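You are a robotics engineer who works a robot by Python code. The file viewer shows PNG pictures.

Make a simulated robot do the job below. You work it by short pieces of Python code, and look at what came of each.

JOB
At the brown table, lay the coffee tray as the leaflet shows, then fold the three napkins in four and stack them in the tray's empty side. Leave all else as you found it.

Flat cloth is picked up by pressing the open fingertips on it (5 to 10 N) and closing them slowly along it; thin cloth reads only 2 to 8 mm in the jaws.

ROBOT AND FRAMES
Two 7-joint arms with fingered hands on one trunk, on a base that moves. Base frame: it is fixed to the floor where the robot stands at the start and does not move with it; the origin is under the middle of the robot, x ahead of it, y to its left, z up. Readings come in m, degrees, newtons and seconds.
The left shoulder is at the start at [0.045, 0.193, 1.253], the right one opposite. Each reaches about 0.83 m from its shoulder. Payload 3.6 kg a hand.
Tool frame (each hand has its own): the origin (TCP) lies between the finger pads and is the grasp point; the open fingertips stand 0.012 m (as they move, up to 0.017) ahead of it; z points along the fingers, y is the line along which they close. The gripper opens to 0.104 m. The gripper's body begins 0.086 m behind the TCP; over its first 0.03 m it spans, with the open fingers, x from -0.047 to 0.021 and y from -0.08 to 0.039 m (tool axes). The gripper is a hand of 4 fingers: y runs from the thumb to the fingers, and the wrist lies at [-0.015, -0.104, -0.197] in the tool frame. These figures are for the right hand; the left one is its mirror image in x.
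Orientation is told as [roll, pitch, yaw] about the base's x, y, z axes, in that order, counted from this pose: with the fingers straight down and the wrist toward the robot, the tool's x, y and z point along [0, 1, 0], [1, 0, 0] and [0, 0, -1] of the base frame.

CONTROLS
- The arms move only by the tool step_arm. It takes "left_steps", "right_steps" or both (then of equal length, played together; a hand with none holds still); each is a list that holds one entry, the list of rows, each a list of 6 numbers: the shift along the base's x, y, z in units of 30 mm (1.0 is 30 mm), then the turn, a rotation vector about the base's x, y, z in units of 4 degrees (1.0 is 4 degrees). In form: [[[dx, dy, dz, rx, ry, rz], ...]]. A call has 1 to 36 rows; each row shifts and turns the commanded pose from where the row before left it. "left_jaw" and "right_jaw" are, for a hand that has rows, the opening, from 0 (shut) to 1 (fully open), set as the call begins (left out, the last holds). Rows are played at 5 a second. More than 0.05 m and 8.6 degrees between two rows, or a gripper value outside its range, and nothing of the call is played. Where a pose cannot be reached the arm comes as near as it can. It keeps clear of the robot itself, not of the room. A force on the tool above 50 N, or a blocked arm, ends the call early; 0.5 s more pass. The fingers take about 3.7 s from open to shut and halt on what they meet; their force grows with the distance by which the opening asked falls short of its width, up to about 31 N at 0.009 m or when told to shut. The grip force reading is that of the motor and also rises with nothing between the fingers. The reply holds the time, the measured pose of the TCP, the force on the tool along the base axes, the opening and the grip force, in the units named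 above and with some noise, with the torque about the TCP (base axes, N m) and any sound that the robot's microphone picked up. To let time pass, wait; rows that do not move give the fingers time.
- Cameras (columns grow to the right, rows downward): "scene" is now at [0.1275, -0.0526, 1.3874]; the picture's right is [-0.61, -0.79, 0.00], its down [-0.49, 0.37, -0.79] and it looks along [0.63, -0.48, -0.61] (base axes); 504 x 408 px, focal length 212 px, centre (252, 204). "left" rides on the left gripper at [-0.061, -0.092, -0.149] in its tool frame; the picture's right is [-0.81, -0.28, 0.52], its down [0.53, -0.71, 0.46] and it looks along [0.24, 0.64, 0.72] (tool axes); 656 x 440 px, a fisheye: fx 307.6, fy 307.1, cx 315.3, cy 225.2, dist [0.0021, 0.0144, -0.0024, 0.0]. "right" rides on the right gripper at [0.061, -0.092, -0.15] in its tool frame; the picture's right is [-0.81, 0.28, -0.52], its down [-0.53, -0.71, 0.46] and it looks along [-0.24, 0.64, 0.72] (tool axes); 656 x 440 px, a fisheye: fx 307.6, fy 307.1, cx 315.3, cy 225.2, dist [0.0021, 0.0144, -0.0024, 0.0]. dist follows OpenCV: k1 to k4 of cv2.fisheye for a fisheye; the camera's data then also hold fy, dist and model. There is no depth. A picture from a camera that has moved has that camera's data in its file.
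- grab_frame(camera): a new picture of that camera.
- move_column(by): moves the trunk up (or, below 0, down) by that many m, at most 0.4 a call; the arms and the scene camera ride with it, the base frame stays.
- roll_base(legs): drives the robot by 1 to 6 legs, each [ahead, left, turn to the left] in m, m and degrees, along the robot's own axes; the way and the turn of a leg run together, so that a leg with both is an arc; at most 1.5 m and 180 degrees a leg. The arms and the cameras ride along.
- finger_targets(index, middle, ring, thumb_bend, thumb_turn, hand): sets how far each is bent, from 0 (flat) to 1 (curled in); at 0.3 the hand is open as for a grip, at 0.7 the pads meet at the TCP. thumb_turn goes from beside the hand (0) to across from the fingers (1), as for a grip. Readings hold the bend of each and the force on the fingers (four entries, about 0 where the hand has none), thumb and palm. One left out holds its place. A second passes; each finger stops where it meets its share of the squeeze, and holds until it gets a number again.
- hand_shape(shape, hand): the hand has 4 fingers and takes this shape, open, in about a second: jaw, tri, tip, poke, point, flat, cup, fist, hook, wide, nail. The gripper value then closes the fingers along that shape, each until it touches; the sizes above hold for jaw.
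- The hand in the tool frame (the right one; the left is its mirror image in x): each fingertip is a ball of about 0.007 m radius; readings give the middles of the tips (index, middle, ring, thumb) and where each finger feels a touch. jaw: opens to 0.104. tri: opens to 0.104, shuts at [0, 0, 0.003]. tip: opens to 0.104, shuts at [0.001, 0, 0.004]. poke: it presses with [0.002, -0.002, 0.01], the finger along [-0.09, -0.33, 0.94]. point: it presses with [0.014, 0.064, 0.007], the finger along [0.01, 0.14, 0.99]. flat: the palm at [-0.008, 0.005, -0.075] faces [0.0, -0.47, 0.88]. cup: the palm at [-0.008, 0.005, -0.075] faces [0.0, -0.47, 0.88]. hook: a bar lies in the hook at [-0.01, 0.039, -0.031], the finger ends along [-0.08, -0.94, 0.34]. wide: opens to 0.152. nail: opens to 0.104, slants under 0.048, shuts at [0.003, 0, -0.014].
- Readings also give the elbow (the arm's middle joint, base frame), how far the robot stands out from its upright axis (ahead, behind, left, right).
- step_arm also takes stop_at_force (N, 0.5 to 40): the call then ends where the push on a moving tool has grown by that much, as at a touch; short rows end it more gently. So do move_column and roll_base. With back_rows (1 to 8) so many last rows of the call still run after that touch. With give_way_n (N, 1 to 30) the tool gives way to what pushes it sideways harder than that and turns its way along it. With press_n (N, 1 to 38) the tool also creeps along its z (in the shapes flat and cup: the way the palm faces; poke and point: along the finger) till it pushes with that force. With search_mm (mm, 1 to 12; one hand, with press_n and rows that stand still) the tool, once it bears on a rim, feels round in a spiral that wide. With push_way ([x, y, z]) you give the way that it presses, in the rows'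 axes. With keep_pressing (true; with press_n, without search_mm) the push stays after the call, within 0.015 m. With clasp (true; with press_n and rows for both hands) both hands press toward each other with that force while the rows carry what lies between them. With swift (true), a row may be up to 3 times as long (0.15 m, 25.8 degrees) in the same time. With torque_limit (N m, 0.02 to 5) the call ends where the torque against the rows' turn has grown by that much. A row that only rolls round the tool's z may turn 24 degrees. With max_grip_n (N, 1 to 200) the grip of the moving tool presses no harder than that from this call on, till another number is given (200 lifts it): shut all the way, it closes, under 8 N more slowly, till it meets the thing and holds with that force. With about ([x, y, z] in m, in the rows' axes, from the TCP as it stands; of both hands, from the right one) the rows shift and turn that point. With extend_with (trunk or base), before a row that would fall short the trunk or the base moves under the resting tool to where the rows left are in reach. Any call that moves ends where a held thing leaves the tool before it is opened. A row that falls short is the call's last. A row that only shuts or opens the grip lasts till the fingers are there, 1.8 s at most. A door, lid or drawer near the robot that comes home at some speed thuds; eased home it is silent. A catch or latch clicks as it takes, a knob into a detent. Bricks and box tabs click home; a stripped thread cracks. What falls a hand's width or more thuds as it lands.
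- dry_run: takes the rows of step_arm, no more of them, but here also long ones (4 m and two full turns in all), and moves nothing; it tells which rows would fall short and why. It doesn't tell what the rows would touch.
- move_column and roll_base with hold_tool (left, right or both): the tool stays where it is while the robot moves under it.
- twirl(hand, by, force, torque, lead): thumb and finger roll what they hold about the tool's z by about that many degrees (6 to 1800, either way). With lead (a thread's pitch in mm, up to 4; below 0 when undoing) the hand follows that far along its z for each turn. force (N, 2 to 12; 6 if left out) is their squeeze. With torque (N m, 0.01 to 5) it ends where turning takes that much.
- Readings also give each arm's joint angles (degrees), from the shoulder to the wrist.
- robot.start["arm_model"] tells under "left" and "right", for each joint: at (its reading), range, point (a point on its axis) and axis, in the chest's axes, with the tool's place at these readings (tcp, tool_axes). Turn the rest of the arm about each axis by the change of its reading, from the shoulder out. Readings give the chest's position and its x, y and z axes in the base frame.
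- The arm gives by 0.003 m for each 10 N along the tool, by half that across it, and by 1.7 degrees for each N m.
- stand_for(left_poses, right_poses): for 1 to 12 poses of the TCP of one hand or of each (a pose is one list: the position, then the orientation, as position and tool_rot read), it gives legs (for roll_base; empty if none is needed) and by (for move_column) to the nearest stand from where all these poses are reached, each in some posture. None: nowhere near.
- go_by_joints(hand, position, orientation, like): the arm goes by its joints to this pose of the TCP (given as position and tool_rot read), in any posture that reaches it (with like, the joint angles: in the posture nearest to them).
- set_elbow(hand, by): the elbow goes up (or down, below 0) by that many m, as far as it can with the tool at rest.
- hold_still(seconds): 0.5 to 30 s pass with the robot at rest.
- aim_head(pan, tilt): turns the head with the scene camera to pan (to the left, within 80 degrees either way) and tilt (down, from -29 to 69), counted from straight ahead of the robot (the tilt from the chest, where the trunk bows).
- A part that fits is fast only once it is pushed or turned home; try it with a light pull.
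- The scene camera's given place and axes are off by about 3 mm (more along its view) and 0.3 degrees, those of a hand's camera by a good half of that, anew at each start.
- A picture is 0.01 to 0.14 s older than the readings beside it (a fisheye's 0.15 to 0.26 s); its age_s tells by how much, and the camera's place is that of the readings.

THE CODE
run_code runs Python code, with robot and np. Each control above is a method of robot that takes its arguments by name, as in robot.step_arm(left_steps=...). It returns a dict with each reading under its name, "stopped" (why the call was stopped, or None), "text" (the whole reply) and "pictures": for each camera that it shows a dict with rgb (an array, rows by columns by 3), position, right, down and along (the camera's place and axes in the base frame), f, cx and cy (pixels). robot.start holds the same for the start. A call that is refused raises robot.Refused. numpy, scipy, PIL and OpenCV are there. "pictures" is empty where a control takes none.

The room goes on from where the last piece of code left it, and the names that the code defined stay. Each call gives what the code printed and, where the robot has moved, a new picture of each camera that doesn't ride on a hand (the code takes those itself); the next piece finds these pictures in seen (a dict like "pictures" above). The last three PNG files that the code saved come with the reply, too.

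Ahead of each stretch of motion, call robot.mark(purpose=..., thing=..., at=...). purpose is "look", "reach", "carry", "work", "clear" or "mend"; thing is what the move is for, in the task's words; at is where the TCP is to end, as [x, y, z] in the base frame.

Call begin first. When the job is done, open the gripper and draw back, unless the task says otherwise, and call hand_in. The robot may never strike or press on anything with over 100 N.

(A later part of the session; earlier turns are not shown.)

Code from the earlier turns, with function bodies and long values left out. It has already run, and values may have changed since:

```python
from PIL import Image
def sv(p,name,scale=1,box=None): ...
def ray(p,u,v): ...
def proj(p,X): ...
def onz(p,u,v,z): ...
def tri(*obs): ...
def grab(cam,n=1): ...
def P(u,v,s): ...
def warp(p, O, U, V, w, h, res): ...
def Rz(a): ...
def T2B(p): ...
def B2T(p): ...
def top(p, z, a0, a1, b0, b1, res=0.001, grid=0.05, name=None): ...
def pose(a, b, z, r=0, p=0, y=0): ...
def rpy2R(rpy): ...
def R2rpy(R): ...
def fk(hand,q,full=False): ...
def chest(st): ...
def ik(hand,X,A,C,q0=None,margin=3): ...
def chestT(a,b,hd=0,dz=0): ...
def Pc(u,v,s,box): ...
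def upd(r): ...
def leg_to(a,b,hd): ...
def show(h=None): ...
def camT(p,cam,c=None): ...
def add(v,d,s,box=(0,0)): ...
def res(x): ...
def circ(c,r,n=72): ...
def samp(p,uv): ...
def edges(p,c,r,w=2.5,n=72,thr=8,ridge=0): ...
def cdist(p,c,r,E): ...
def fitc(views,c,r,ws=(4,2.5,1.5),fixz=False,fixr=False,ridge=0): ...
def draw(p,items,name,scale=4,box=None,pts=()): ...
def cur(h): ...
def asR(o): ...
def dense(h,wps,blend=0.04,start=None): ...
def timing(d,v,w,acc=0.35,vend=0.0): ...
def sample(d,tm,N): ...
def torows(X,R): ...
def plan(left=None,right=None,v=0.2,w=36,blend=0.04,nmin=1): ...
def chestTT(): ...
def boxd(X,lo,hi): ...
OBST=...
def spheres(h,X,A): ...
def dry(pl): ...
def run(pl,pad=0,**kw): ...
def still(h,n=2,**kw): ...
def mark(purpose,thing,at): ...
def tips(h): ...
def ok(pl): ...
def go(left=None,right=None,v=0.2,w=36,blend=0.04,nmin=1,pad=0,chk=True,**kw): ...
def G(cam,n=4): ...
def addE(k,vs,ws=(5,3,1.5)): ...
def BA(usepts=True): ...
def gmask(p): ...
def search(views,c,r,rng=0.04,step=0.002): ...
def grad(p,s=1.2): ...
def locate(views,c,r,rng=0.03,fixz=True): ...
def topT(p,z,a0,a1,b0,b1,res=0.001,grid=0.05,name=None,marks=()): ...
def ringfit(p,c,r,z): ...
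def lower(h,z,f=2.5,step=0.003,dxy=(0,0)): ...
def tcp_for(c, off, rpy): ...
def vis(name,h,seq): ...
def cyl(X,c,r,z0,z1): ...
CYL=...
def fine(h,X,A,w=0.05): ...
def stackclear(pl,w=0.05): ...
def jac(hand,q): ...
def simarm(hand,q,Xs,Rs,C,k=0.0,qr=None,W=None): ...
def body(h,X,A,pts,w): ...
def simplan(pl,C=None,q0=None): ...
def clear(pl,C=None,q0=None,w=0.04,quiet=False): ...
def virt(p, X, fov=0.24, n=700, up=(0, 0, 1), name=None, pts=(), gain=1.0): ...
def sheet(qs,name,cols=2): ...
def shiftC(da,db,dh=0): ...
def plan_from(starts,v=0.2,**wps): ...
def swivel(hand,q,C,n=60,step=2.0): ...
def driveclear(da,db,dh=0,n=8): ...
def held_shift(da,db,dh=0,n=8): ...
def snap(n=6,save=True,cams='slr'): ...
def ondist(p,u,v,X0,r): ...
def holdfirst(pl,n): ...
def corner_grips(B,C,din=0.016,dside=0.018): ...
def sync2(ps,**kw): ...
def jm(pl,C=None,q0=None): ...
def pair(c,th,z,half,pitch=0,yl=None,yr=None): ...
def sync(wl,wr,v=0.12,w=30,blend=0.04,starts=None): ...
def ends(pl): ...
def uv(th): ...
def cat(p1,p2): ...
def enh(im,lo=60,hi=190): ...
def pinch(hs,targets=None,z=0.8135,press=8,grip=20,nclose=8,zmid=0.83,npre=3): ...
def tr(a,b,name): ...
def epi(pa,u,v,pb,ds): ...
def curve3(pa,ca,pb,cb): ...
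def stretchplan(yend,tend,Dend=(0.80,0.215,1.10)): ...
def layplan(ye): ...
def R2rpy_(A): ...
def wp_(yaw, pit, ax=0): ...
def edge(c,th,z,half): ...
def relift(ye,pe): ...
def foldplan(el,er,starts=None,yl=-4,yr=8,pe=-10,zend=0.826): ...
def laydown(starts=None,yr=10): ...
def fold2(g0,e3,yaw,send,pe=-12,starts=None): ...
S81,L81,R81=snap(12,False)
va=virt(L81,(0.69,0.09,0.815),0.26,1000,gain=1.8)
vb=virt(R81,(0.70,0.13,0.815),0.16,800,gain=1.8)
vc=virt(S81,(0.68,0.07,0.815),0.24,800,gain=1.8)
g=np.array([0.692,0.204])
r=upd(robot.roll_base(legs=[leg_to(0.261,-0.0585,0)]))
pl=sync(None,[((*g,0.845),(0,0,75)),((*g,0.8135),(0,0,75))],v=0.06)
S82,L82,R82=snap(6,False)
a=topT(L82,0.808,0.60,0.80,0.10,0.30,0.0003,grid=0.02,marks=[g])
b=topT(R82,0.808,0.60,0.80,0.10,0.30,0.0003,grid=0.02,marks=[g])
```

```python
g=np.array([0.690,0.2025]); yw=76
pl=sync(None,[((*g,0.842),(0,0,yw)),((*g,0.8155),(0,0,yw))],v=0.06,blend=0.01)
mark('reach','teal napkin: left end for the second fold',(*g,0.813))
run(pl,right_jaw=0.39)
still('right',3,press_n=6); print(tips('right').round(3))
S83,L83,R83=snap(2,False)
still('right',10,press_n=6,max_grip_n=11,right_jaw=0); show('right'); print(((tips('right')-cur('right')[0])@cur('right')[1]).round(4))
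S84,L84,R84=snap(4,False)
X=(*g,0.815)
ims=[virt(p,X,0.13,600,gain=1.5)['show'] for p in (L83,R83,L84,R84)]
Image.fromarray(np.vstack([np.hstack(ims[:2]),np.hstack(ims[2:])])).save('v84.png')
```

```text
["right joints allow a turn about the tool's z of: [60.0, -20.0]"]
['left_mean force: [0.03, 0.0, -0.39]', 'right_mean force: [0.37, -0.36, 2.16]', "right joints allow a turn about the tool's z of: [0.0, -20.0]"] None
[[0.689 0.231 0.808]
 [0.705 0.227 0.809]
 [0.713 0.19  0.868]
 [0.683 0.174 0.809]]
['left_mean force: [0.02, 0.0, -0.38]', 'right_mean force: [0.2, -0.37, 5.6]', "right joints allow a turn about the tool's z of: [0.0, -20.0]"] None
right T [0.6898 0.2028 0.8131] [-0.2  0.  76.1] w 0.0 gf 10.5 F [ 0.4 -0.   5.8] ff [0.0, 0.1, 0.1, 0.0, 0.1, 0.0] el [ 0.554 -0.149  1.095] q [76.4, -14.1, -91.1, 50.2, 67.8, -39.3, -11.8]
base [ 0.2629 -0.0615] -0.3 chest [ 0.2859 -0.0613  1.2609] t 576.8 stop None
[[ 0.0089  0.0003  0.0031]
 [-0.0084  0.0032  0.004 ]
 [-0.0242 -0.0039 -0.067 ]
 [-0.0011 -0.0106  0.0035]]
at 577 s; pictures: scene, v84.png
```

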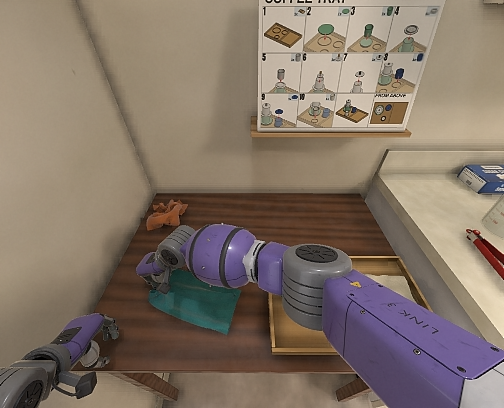

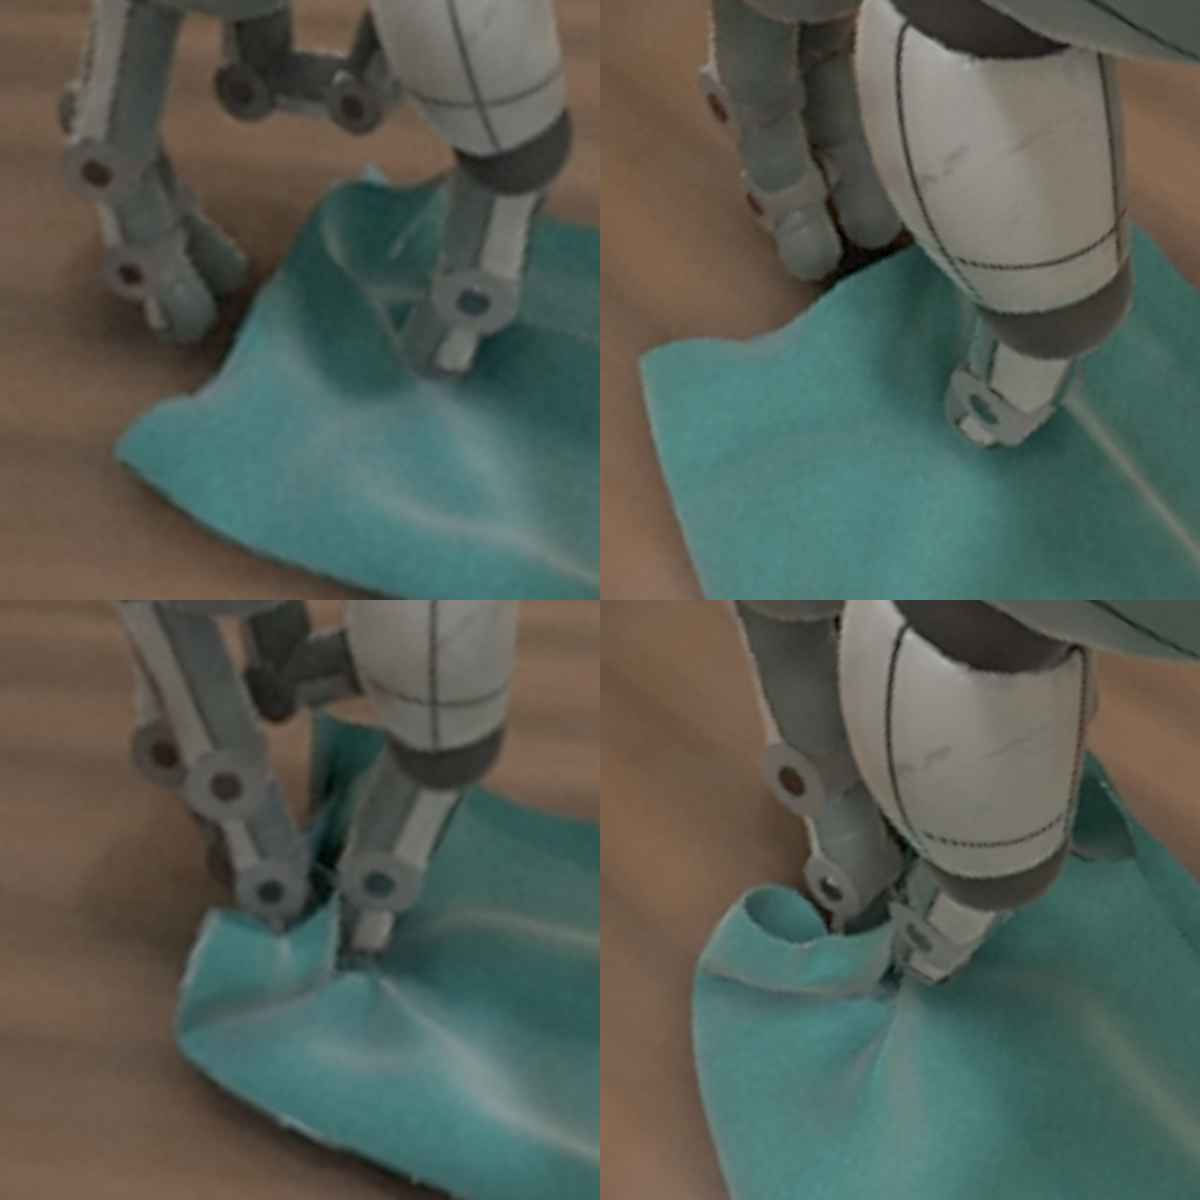

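```python
e3,_=uv(75)
pl=sync(None,[((*(g-e3*0.008),0.85),(0,0,76)),((*(g-e3*0.04),0.905),(0,-6,74))],v=0.08,blend=0.02); clear(pl); print(ok(pl))
mark('carry','teal napkin: to the tray',pl['right'][0][-1])
run(pl,pad=1); show('right')
S85,L85,R85=snap(4,False)
X=(0.68,0.155,0.86)
Image.fromarray(np.hstack([virt(L85,X,0.2,800,gain=1.6)['show'],virt(R85,X,0.2,800,gain=1.6)['show']])).save('v85.png')
```

```text
right 8 rows; near: {} jmargin 9 (j2 row 0) end el [ 0.59 -0.24  1.12] q [ 83.   3. -88.  83.  58. -45.   9.]
True
["right joints allow a turn about the tool's z of: [100.0, -70.0]"]
right T [0.6799 0.1629 0.9021] [ 0.1 -5.8 73.7] w 0.0 gf 11.1 F [ 0.3 -0.2 -0.1] ff [0.0, 0.1, 0.1, 0.1, 0.0, 0.0] el [ 0.585 -0.239  1.114] q [82.3, 2.8, -88.0, 82.7, 57.2, -44.8, 9.3]
base [ 0.2629 -0.0615] -0.3 chest [ 0.2864 -0.0611  1.2606] t 578.9 stop None
at 579 s; pictures: scene, v85.png
```

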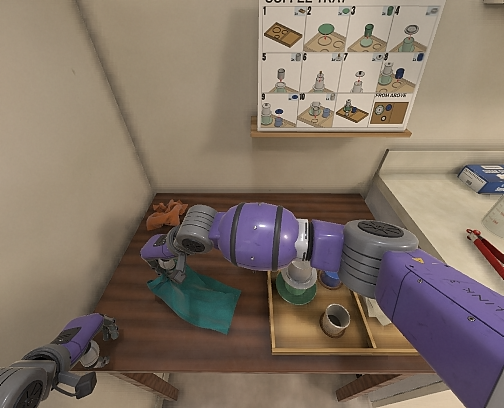

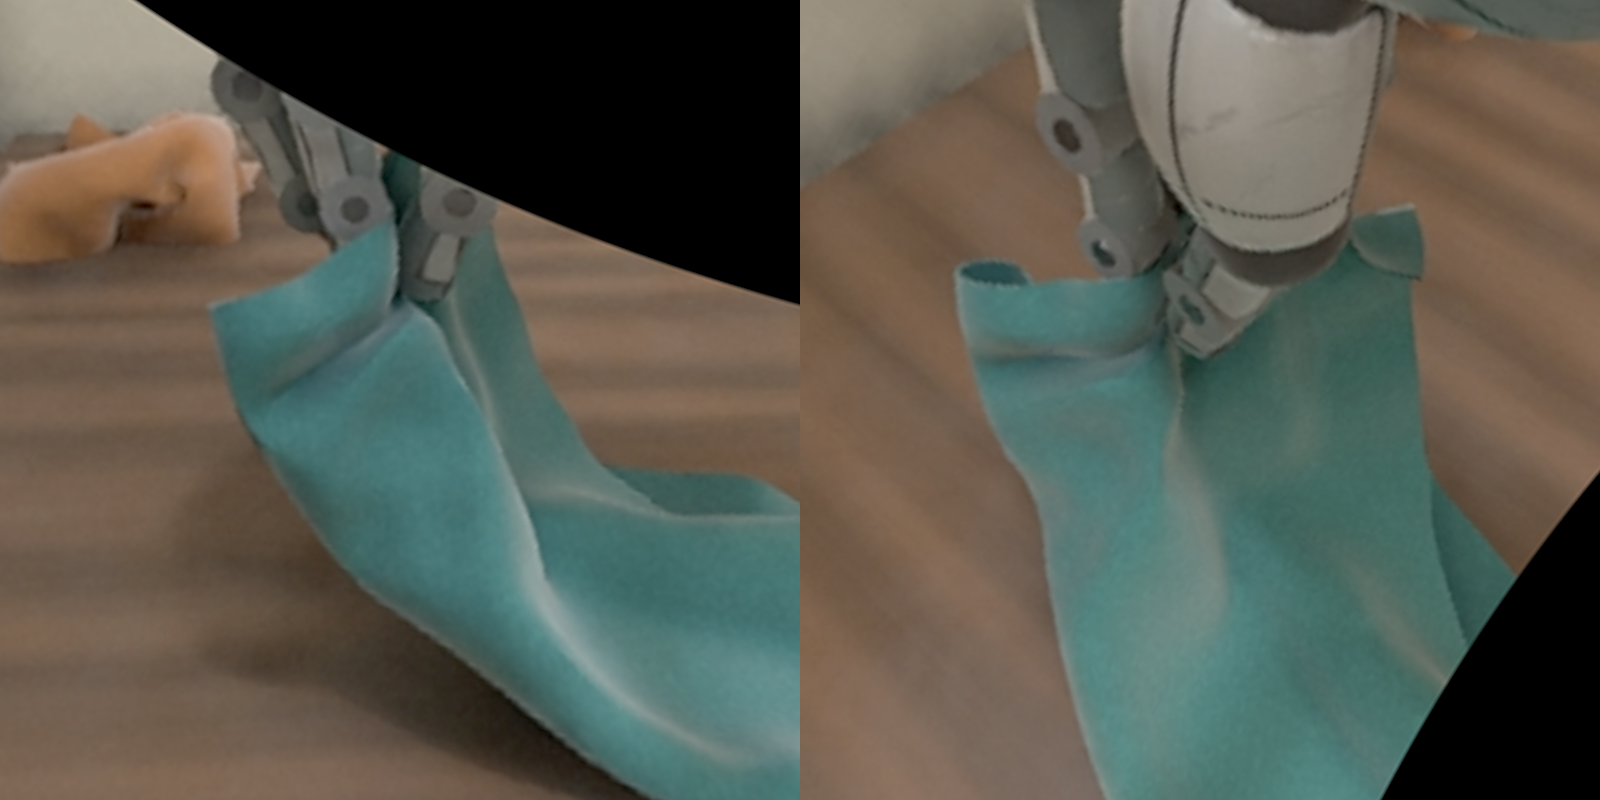

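```python
S85,L85,R85=snap(10,False)
X=(0.69,0.14,0.85)
va=virt(L85,X,0.2,800,gain=1.8,pts=[(0.755,0.215,0.803),(0.755,0.18,0.803),(0.70,0.2,0.803)]); vb=virt(R85,X,0.2,800,gain=1.8); vc=virt(S85,X,0.2,800,gain=1.8)
Image.fromarray(np.hstack([va['show'],vb['show']])).save('v85.png'); Image.fromarray(vc['show']).save('v85s.png')
a=topT(L82,0.808,0.51,0.83,-0.09,0.28,0.0007); b=topT(L84,0.808,0.51,0.83,-0.09,0.28,0.0007); c_=topT(L85,0.808,0.51,0.83,-0.09,0.28,0.0007)
Image.fromarray(np.hstack([a,b,c_])).save('t85.png')
```

```text
at 579 s; pictures: v85.png, v85s.png, t85.png
```

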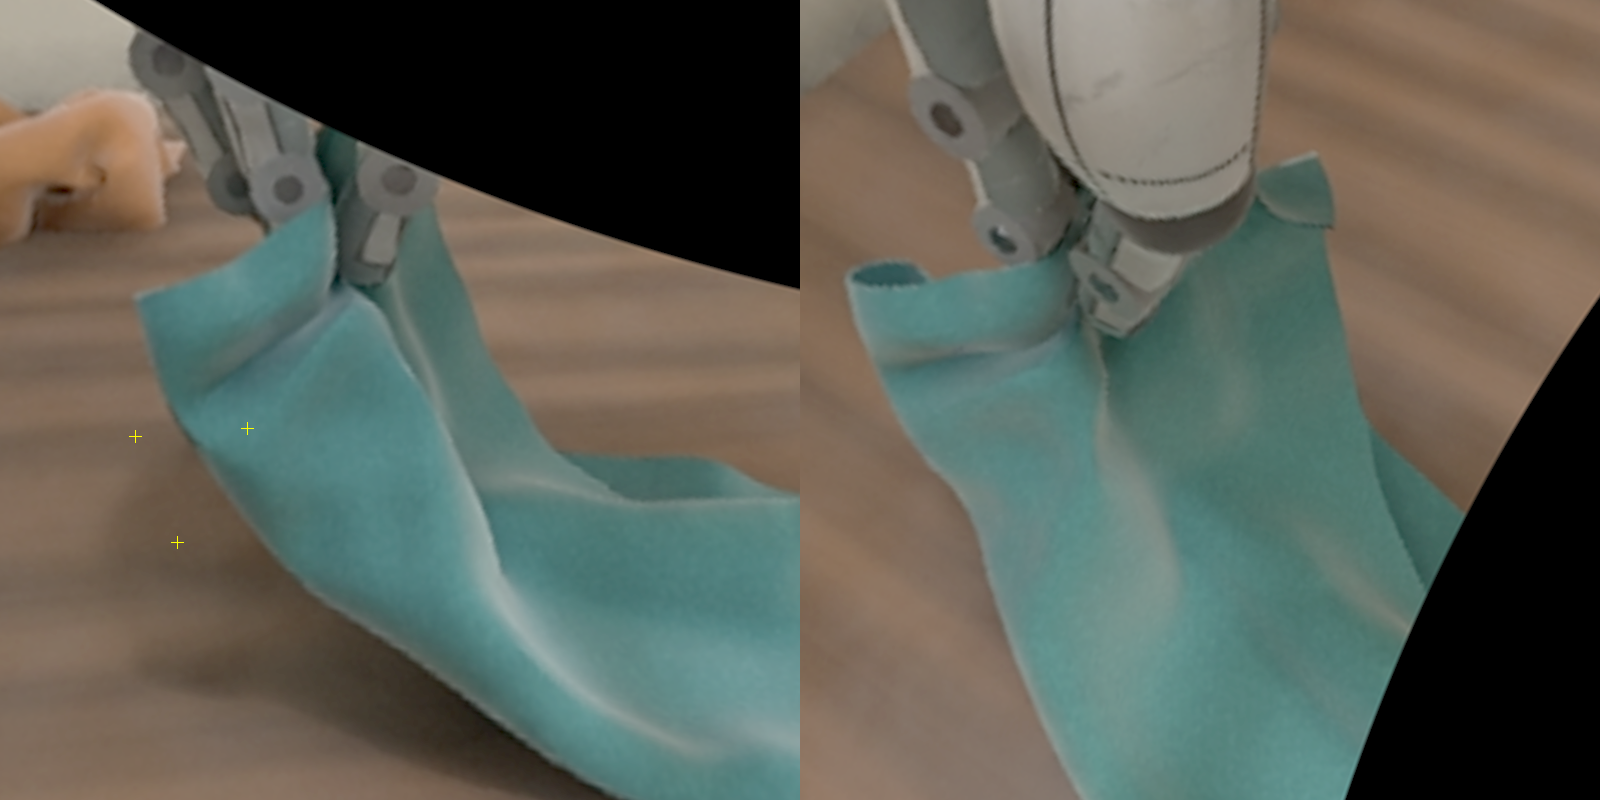

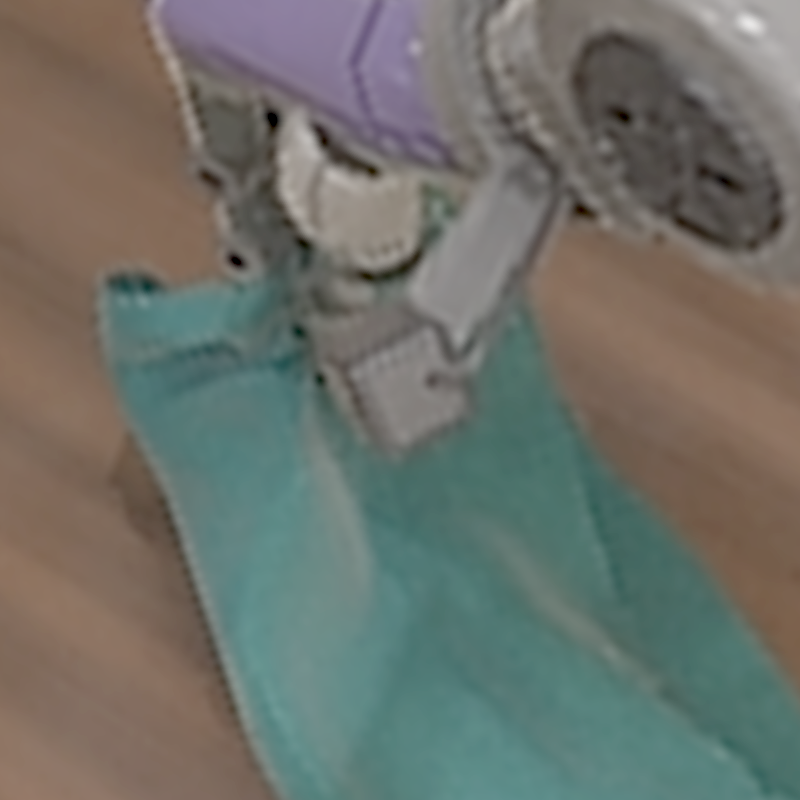

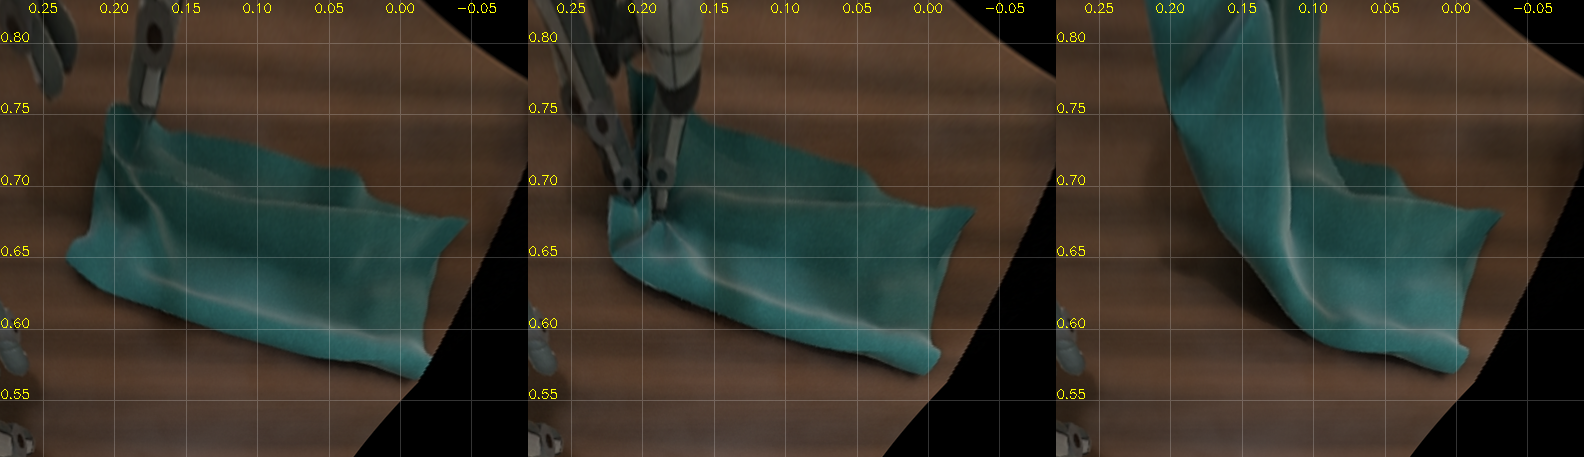

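```python
pl=sync(None,[((*(g-e3*0.08),0.925),(0,-8,74)),((*(g-e3*0.125),0.925),(0,-8,72))],v=0.07,blend=0.02); clear(pl); print(ok(pl))
mark('carry','teal napkin: to the tray',pl['right'][0][-1])
run(pl,pad=1); show('right')
S86,L86,R86=snap(6,False)
X=(0.675,0.09,0.86)
Image.fromarray(np.hstack([virt(L86,X,0.22,800,gain=1.8)['show'],virt(S86,X,0.22,800,gain=1.8)['show']])).save('v86.png')
```

```text
right 8 rows; near: {} jmargin 26 (j2 row 0) end el [ 0.58 -0.33  1.11] q [ 81.  20. -86. 105.  52. -47.  16.]
True
["right joints allow a turn about the tool's z of: [100.0, -170.0]"]
right T [0.6576 0.0813 0.9247] [ 0.2 -8.  72.4] w 0.0 gf 11.3 F [0.4 0.1 0. ] ff [0.0, 0.0, 0.1, 0.1, 0.0, 0.0] el [ 0.574 -0.332  1.112] q [80.6, 19.8, -85.5, 104.5, 52.5, -47.3, 15.0]
base [ 0.2629 -0.0615] -0.3 chest [ 0.2864 -0.0612  1.2606] t 580.8 stop None
at 581 s; pictures: scene, v86.png
```

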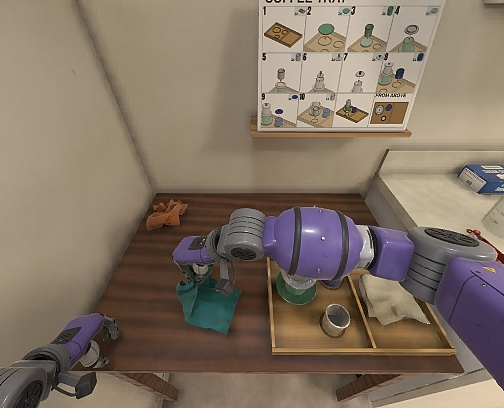

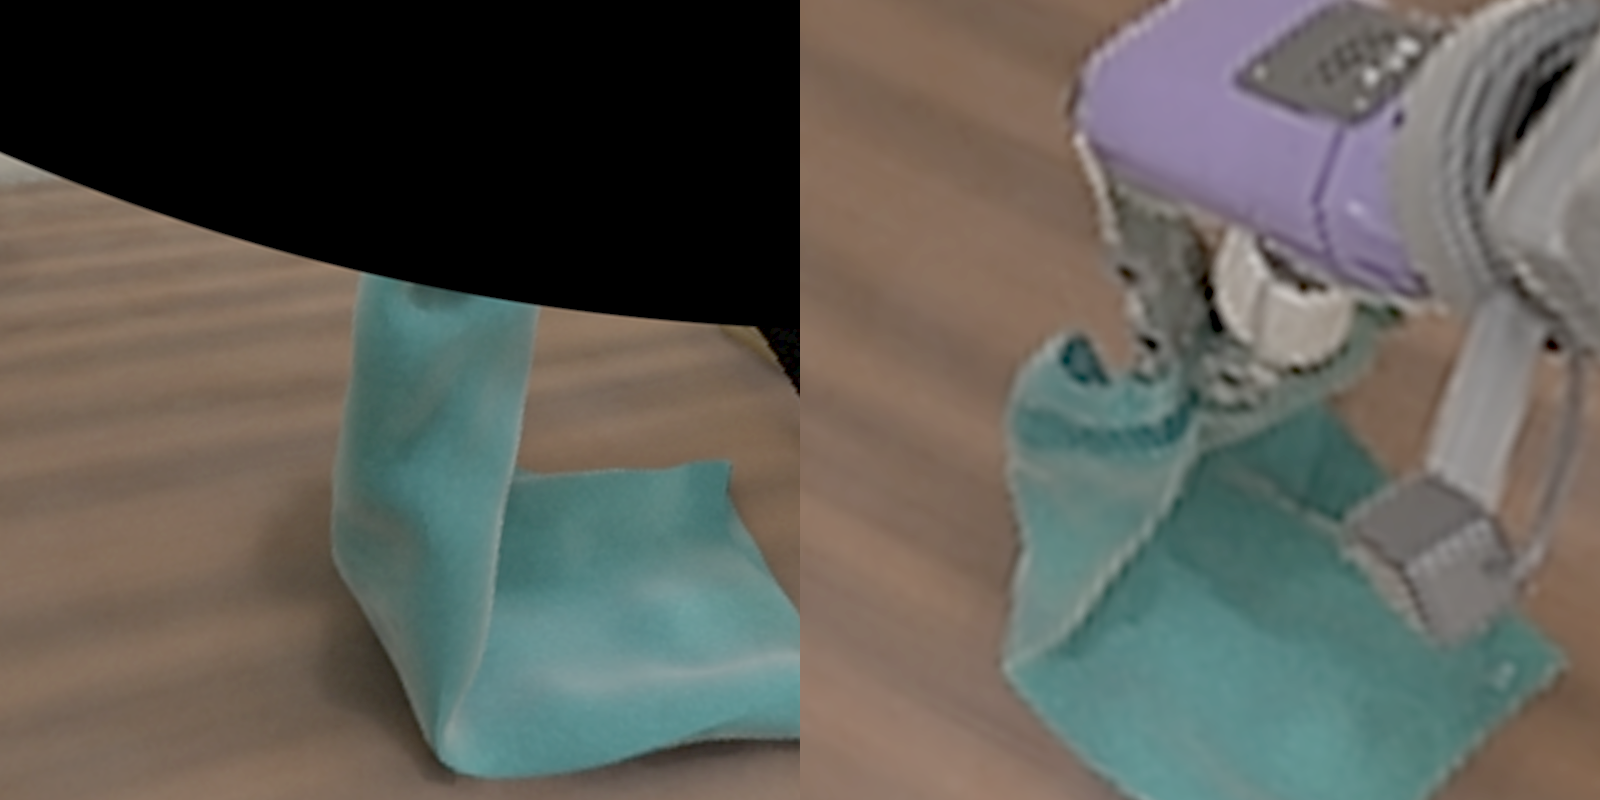

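```python
wr=[((0.665,0.06,1.0),(0,-15,68)),((0.72,0.04,1.08),(0,-25,58)),((0.84,-0.05,1.095),(0,-30,35)),((0.855,-0.25,1.095),(0,-35,10)),((0.81,-0.40,1.095),(0,-35,0)),((0.745,-0.425,1.09),(0,-35,0))]
pl=sync(None,wr,v=0.13,w=35,blend=0.06); w_,ap,q=clear(pl); print(jm(pl),ok(pl))
def lay2(b0,a0=0.725,zs=0.0,starts=None,yaw=0):
    return sync(None,[((a0+0.005,b0,1.055+zs),(0,-32,yaw)),((a0-0.055,b0,1.02+zs),(0,-24,yaw)),((a0-0.14,b0,0.93+zs),(0,-8,yaw)),((a0-0.122,b0,0.905+zs),(0,-4,yaw)),((a0-0.085,b0,0.885+zs),(0,0,yaw))],v=0.10,starts=starts)
p2=lay2(-0.425,starts=ends(pl)); clear(p2,q0=q); print(jm(p2,q0=q),ok(cat(pl,p2)))
```

```text
right 31 rows; near: {} jmargin 15 (j4 row 31) end el [ 0.31 -0.56  1.29] q [ 51. 100. -51. 129.  -3. -32.  99.]
{'right': 15.0} True
right 17 rows; near: {} jmargin 7 (j4 row 10) end el [ 0.33 -0.57  1.24] q [ 30.  91. -48. 122.  29. -35.  67.]
{'right': 7.0} True
at 581 s; pictures: scene
```

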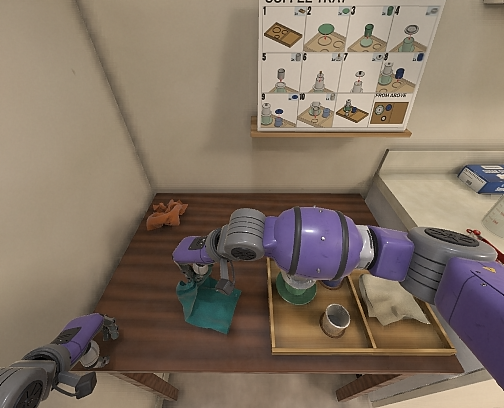

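```python
pl=sync(None,[((0.66,0.06,1.0),(0,-15,68)),((0.69,0.045,1.06),(0,-22,62)),((0.74,0.03,1.085),(0,-25,56))],v=0.11,w=35,blend=0.05)
mark('carry','teal napkin: to the tray',(0.74,0.03,1.085))
run(pl,pad=4); show('right')
S87,L87,R87=snap(3,False)
X=(0.74,0.03,0.96)
Image.fromarray(np.hstack([virt(R87,X,0.32,800,gain=1.6)['show'],virt(S87,X,0.32,800,gain=1.6)['show']])).save('v87.png')
Image.fromarray(L87['rgb']).resize((1312,880),Image.BICUBIC).save('l.png')
```

```text
['left_mean force: [0.16, -0.13, -0.41]', 'right_mean force: [0.19, -0.34, -0.21]', "right joints allow a turn about the tool's z of: [140.0, -190.0]"]
right T [0.7398 0.03   1.0846] [  0.  -25.1  56.1] w 0.0 gf 10.9 F [ 0.2 -0.2 -0.3] ff [0.0, 0.1, 0.1, 0.0, 0.1, 0.0] el [ 0.567 -0.395  1.154] q [85.9, 31.9, -69.8, 115.2, 48.5, -47.5, 29.3]
base [ 0.2629 -0.0615] -0.3 chest [ 0.2864 -0.0611  1.2605] t 584.1 stop None
at 585 s; pictures: scene, v87.png, l.png
```

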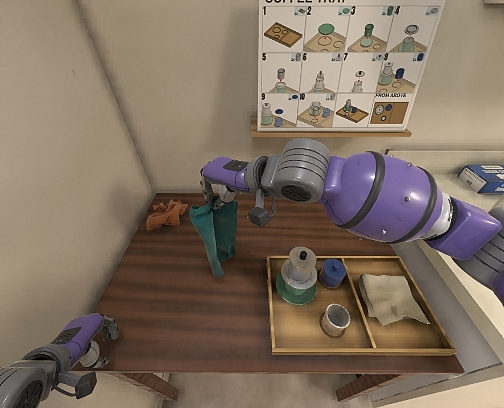

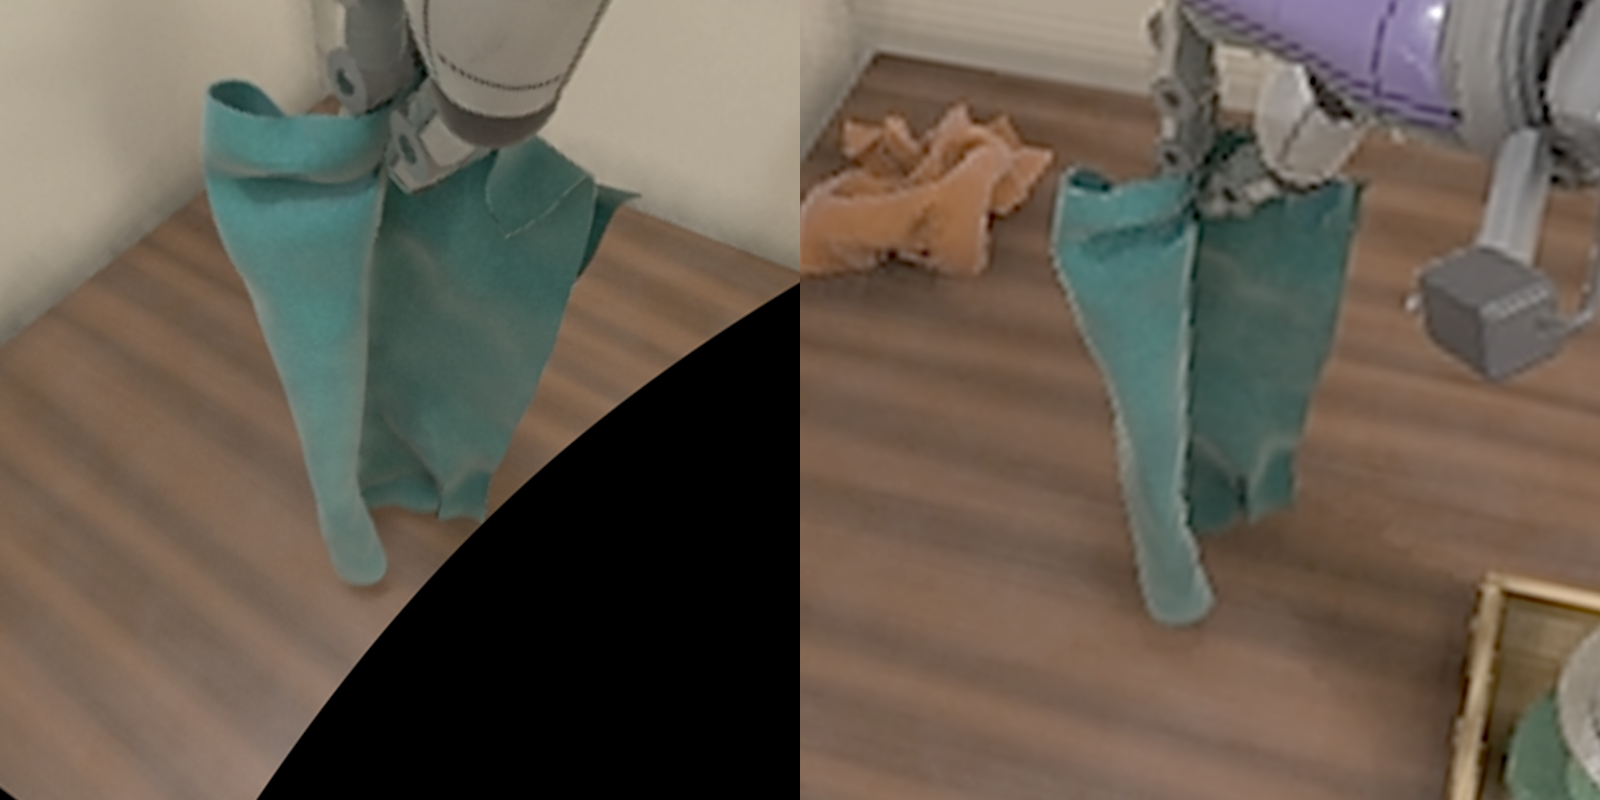

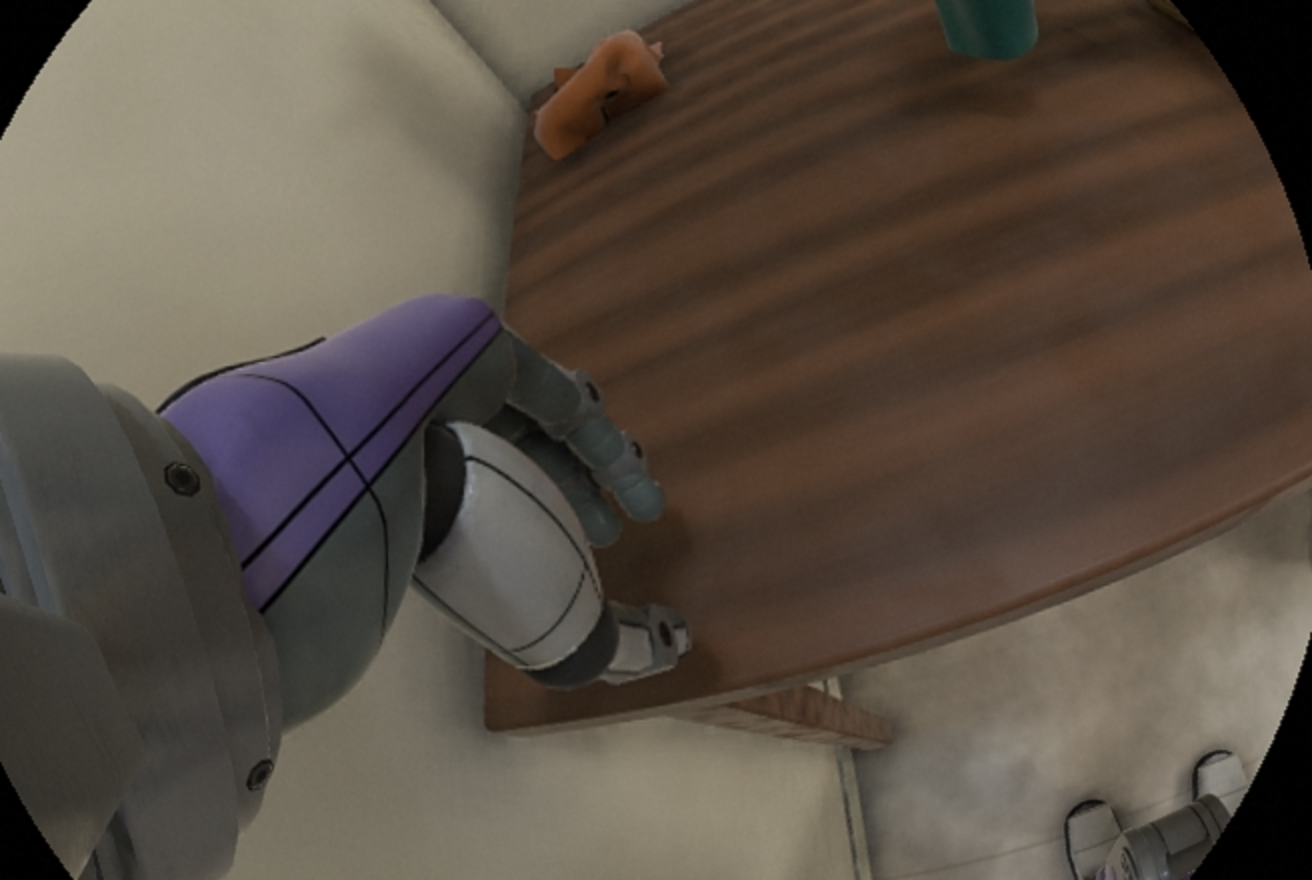

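```python
upd(robot.hold_still(seconds=1.5))
S87,L87,R87=snap(4,False)
X=(0.735,0.02,0.88)
vb=virt(R87,X,0.18,800,gain=1.7); vc=virt(S87,X,0.18,800,gain=1.7)
Image.fromarray(np.hstack([vb['show'],vc['show']])).save('v87b.png')
```

```text
at 588 s; pictures: scene, v87b.png
```

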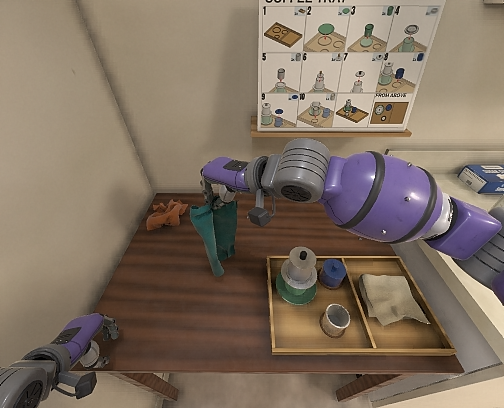

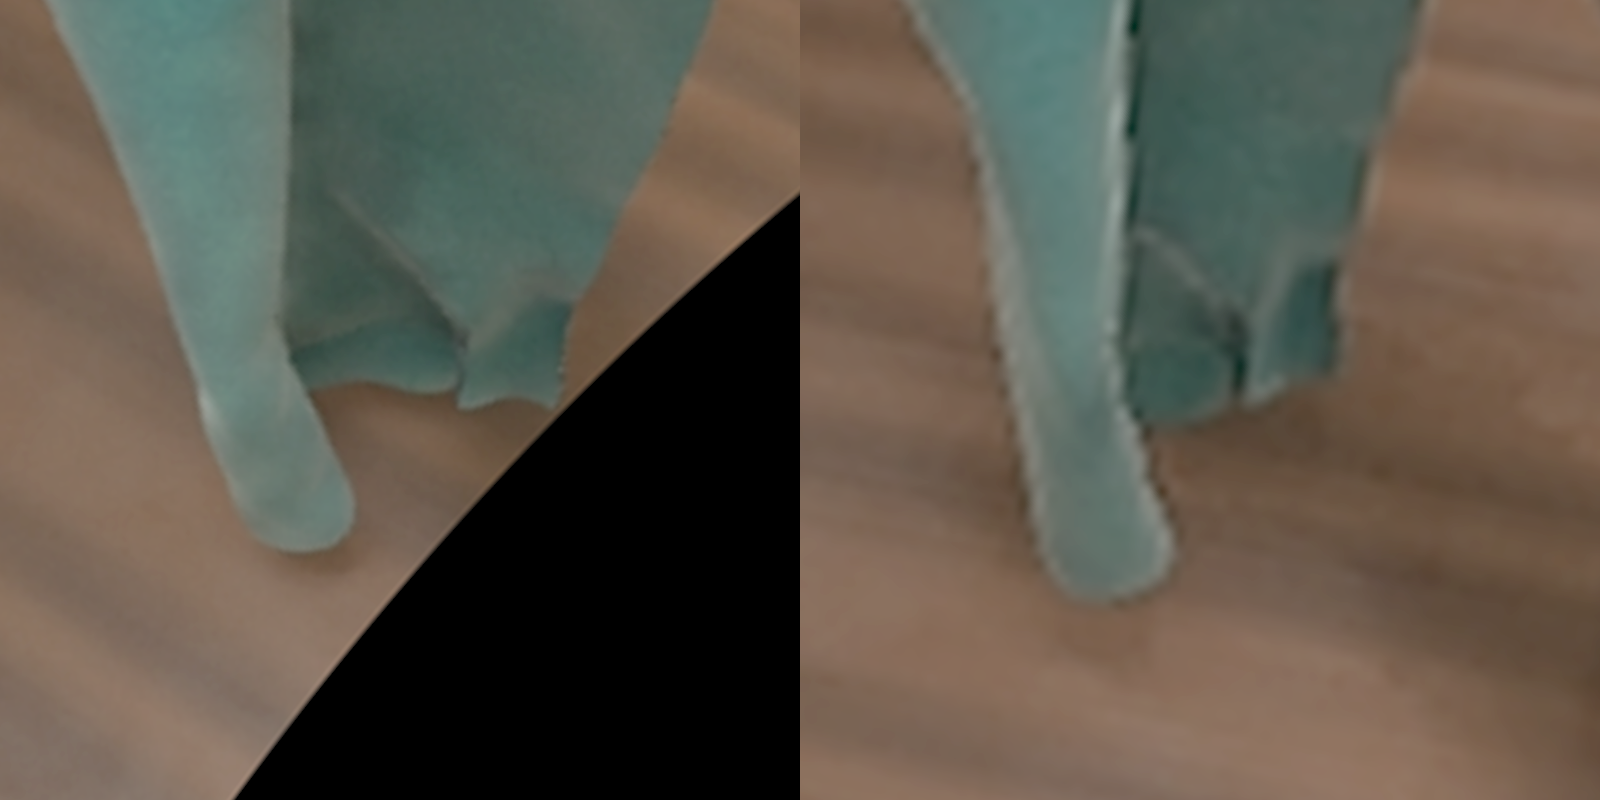

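```python
T0=cur('right')[0]; ny,ey=uv(56)
for nm,a_,b_ in [('foldcorner',(305,550),(310,598)),('notch',(460,408),(445,405)),('open',(555,408),(533,375)),('mid',(305,388),(350,420))]:
    X_,r=tri((vb,*a_),(vc,*b_)); d=X_-T0; print(nm,X_.round(3),r,'along y %.3f along x %.3f dz %.3f'%(d[:2]@ny,d[:2]@ey,d[2]))
for u in [(965,55),(1020,57),(1037,40),(947,40)]:
    print(u,tri((L87,u[0]/2,u[1]/2),(vc,310,598)))
```

```text
foldcorner [0.71  0.034 0.826] [0.0019, 0.0019] along y -0.013 along x 0.027 dz -0.259
notch [0.749 0.012 0.86 ] [0.0005, 0.0005] along y -0.009 along x -0.018 dz -0.225
open [ 0.759 -0.007  0.864] [0.0012, 0.0012] along y -0.020 along x -0.037 dz -0.221
mid [0.715 0.029 0.903] [0.0039, 0.0039] along y -0.015 along x 0.020 dz -0.182
(965, 55) (array([0.7206, 0.0472, 0.829 ]), [0.0147, 0.0147])
(1020, 57) (array([0.7076, 0.0361, 0.8349]), [0.0022, 0.0022])
(1037, 40) (array([0.6985, 0.0324, 0.8479]), [0.0001, 0.0001])
(947, 40) (array([0.7187, 0.0502, 0.8382]), [0.0198, 0.0198])
at 588 s; pictures: none, as the robot has not moved
```

```python
topT(S87,0.828,0.50,0.82,-0.56,-0.28,0.0005,name='t87.png')
b0=-0.422
wr=[((0.84,-0.05,1.105),(0,-28,35)),((0.855,-0.25,1.11),(0,-28,10)),((0.79,-0.405,1.11),(0,-18,0)),((0.70,b0,1.11),(0,-5,0)),((0.615,b0,1.105),(0,6,0))]
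pl=sync(None,wr,v=0.13,w=35,blend=0.06); w_,ap,q=clear(pl); print(jm(pl),ok(pl))
def lay3(b0,a0=0.595,zs=0.0,starts=None):
    return sync(None,[((a0+0.005,b0,1.075+zs),(0,8,0)),((a0+0.025,b0,1.04+zs),(0,6,0)),((a0+0.085,b0,0.99+zs),(0,0,0)),((a0+0.135,b0,0.962+zs),(0,-12,0))],v=0.08,starts=starts,blend=0.02)
def fold3(b0,ae,af,zs=0.0,starts=None):
    R_=af-ae-0.012
    return sync(None,[((af-R_*np.sin(np.radians(p_)),b0,0.847+zs+0.108*np.cos(np.radians(p_))),(0,pt,0)) for p_,pt in [(15,-25),(38,-40),(60,-52),(77,-60)]],v=0.07,w=25,starts=starts,blend=0.02)
p2=lay3(b0,starts=ends(pl)); w_,ap,q2=clear(p2,q0=q); print(jm(p2,q0=q))
p3=fold3(b0,0.595,0.72,starts=ends(p2)); clear(p3,q0=q2); print(jm(p3,q0=q2),ok(cat(cat(pl,p2),p3)))
```

```text
right 28 rows; near: {} jmargin 12 (j4 row 28) end el [ 0.27 -0.56  1.29] q [ 80. 103. -52. 132.  84. -66.  35.]
{'right': 12.0} True
right 15 rows; near: {} jmargin 10 (j4 row 3) end el [ 0.35 -0.56  1.23] q [ 67.  87. -70. 119.  32. -36.  62.]
{'right': 10.0}
right 13 rows; near: {'tray': (0.019, 13, 'fing')} jmargin 17 (j4 row 5) end el [ 0.34 -0.54  1.14] q [  41.   74. -102.  102.  -85.  -88.  152.]
{'right': 17.0} True
at 588 s; pictures: scene, t87.png
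```

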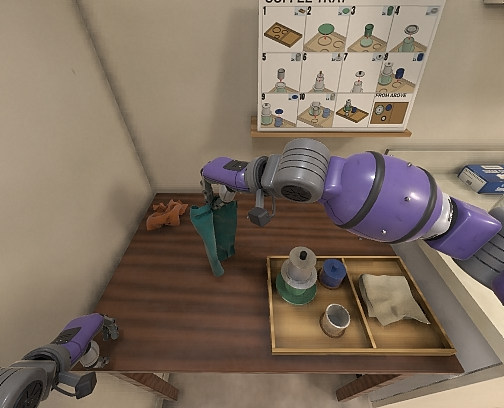

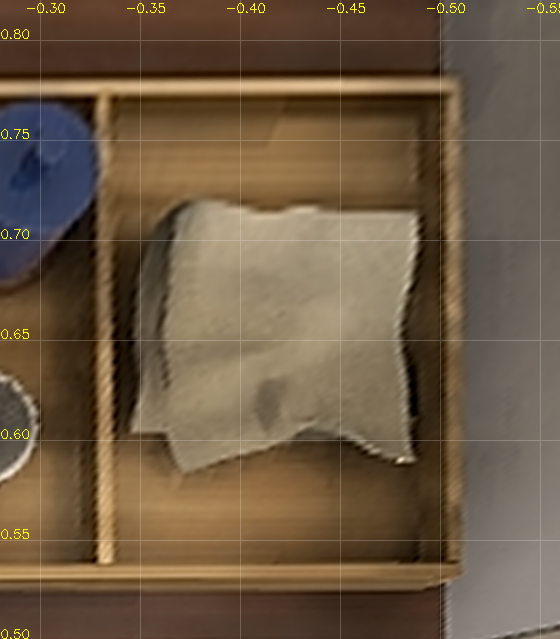

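```python
mark('carry','teal napkin: to the tray',(0.615,b0,1.105))
run(pl,pad=3); show('right')
S88,L88,R88=snap(3,True,'sr')
```

```text
['left_mean force: [-0.05, -0.14, -0.19]', 'right_mean force: [0.1, -0.2, -0.24]', "right joints allow a turn about the tool's z of: [50.0, -120.0]"]
right T [ 0.6148 -0.4213  1.1055] [-0.3  5.8 -0.4] w 0.0 gf 11.3 F [ 0.4 -0.1 -0.2] ff [0.1, 0.1, 0.0, 0.0, 0.0, 0.0] el [ 0.272 -0.562  1.294] q [79.7, 103.4, -51.7, 132.8, 83.5, -66.6, 35.6]
base [ 0.2629 -0.0615] -0.3 chest [ 0.2866 -0.0611  1.26  ] t 594.1 stop None
at 595 s; pictures: scene, s.png, r.png
```

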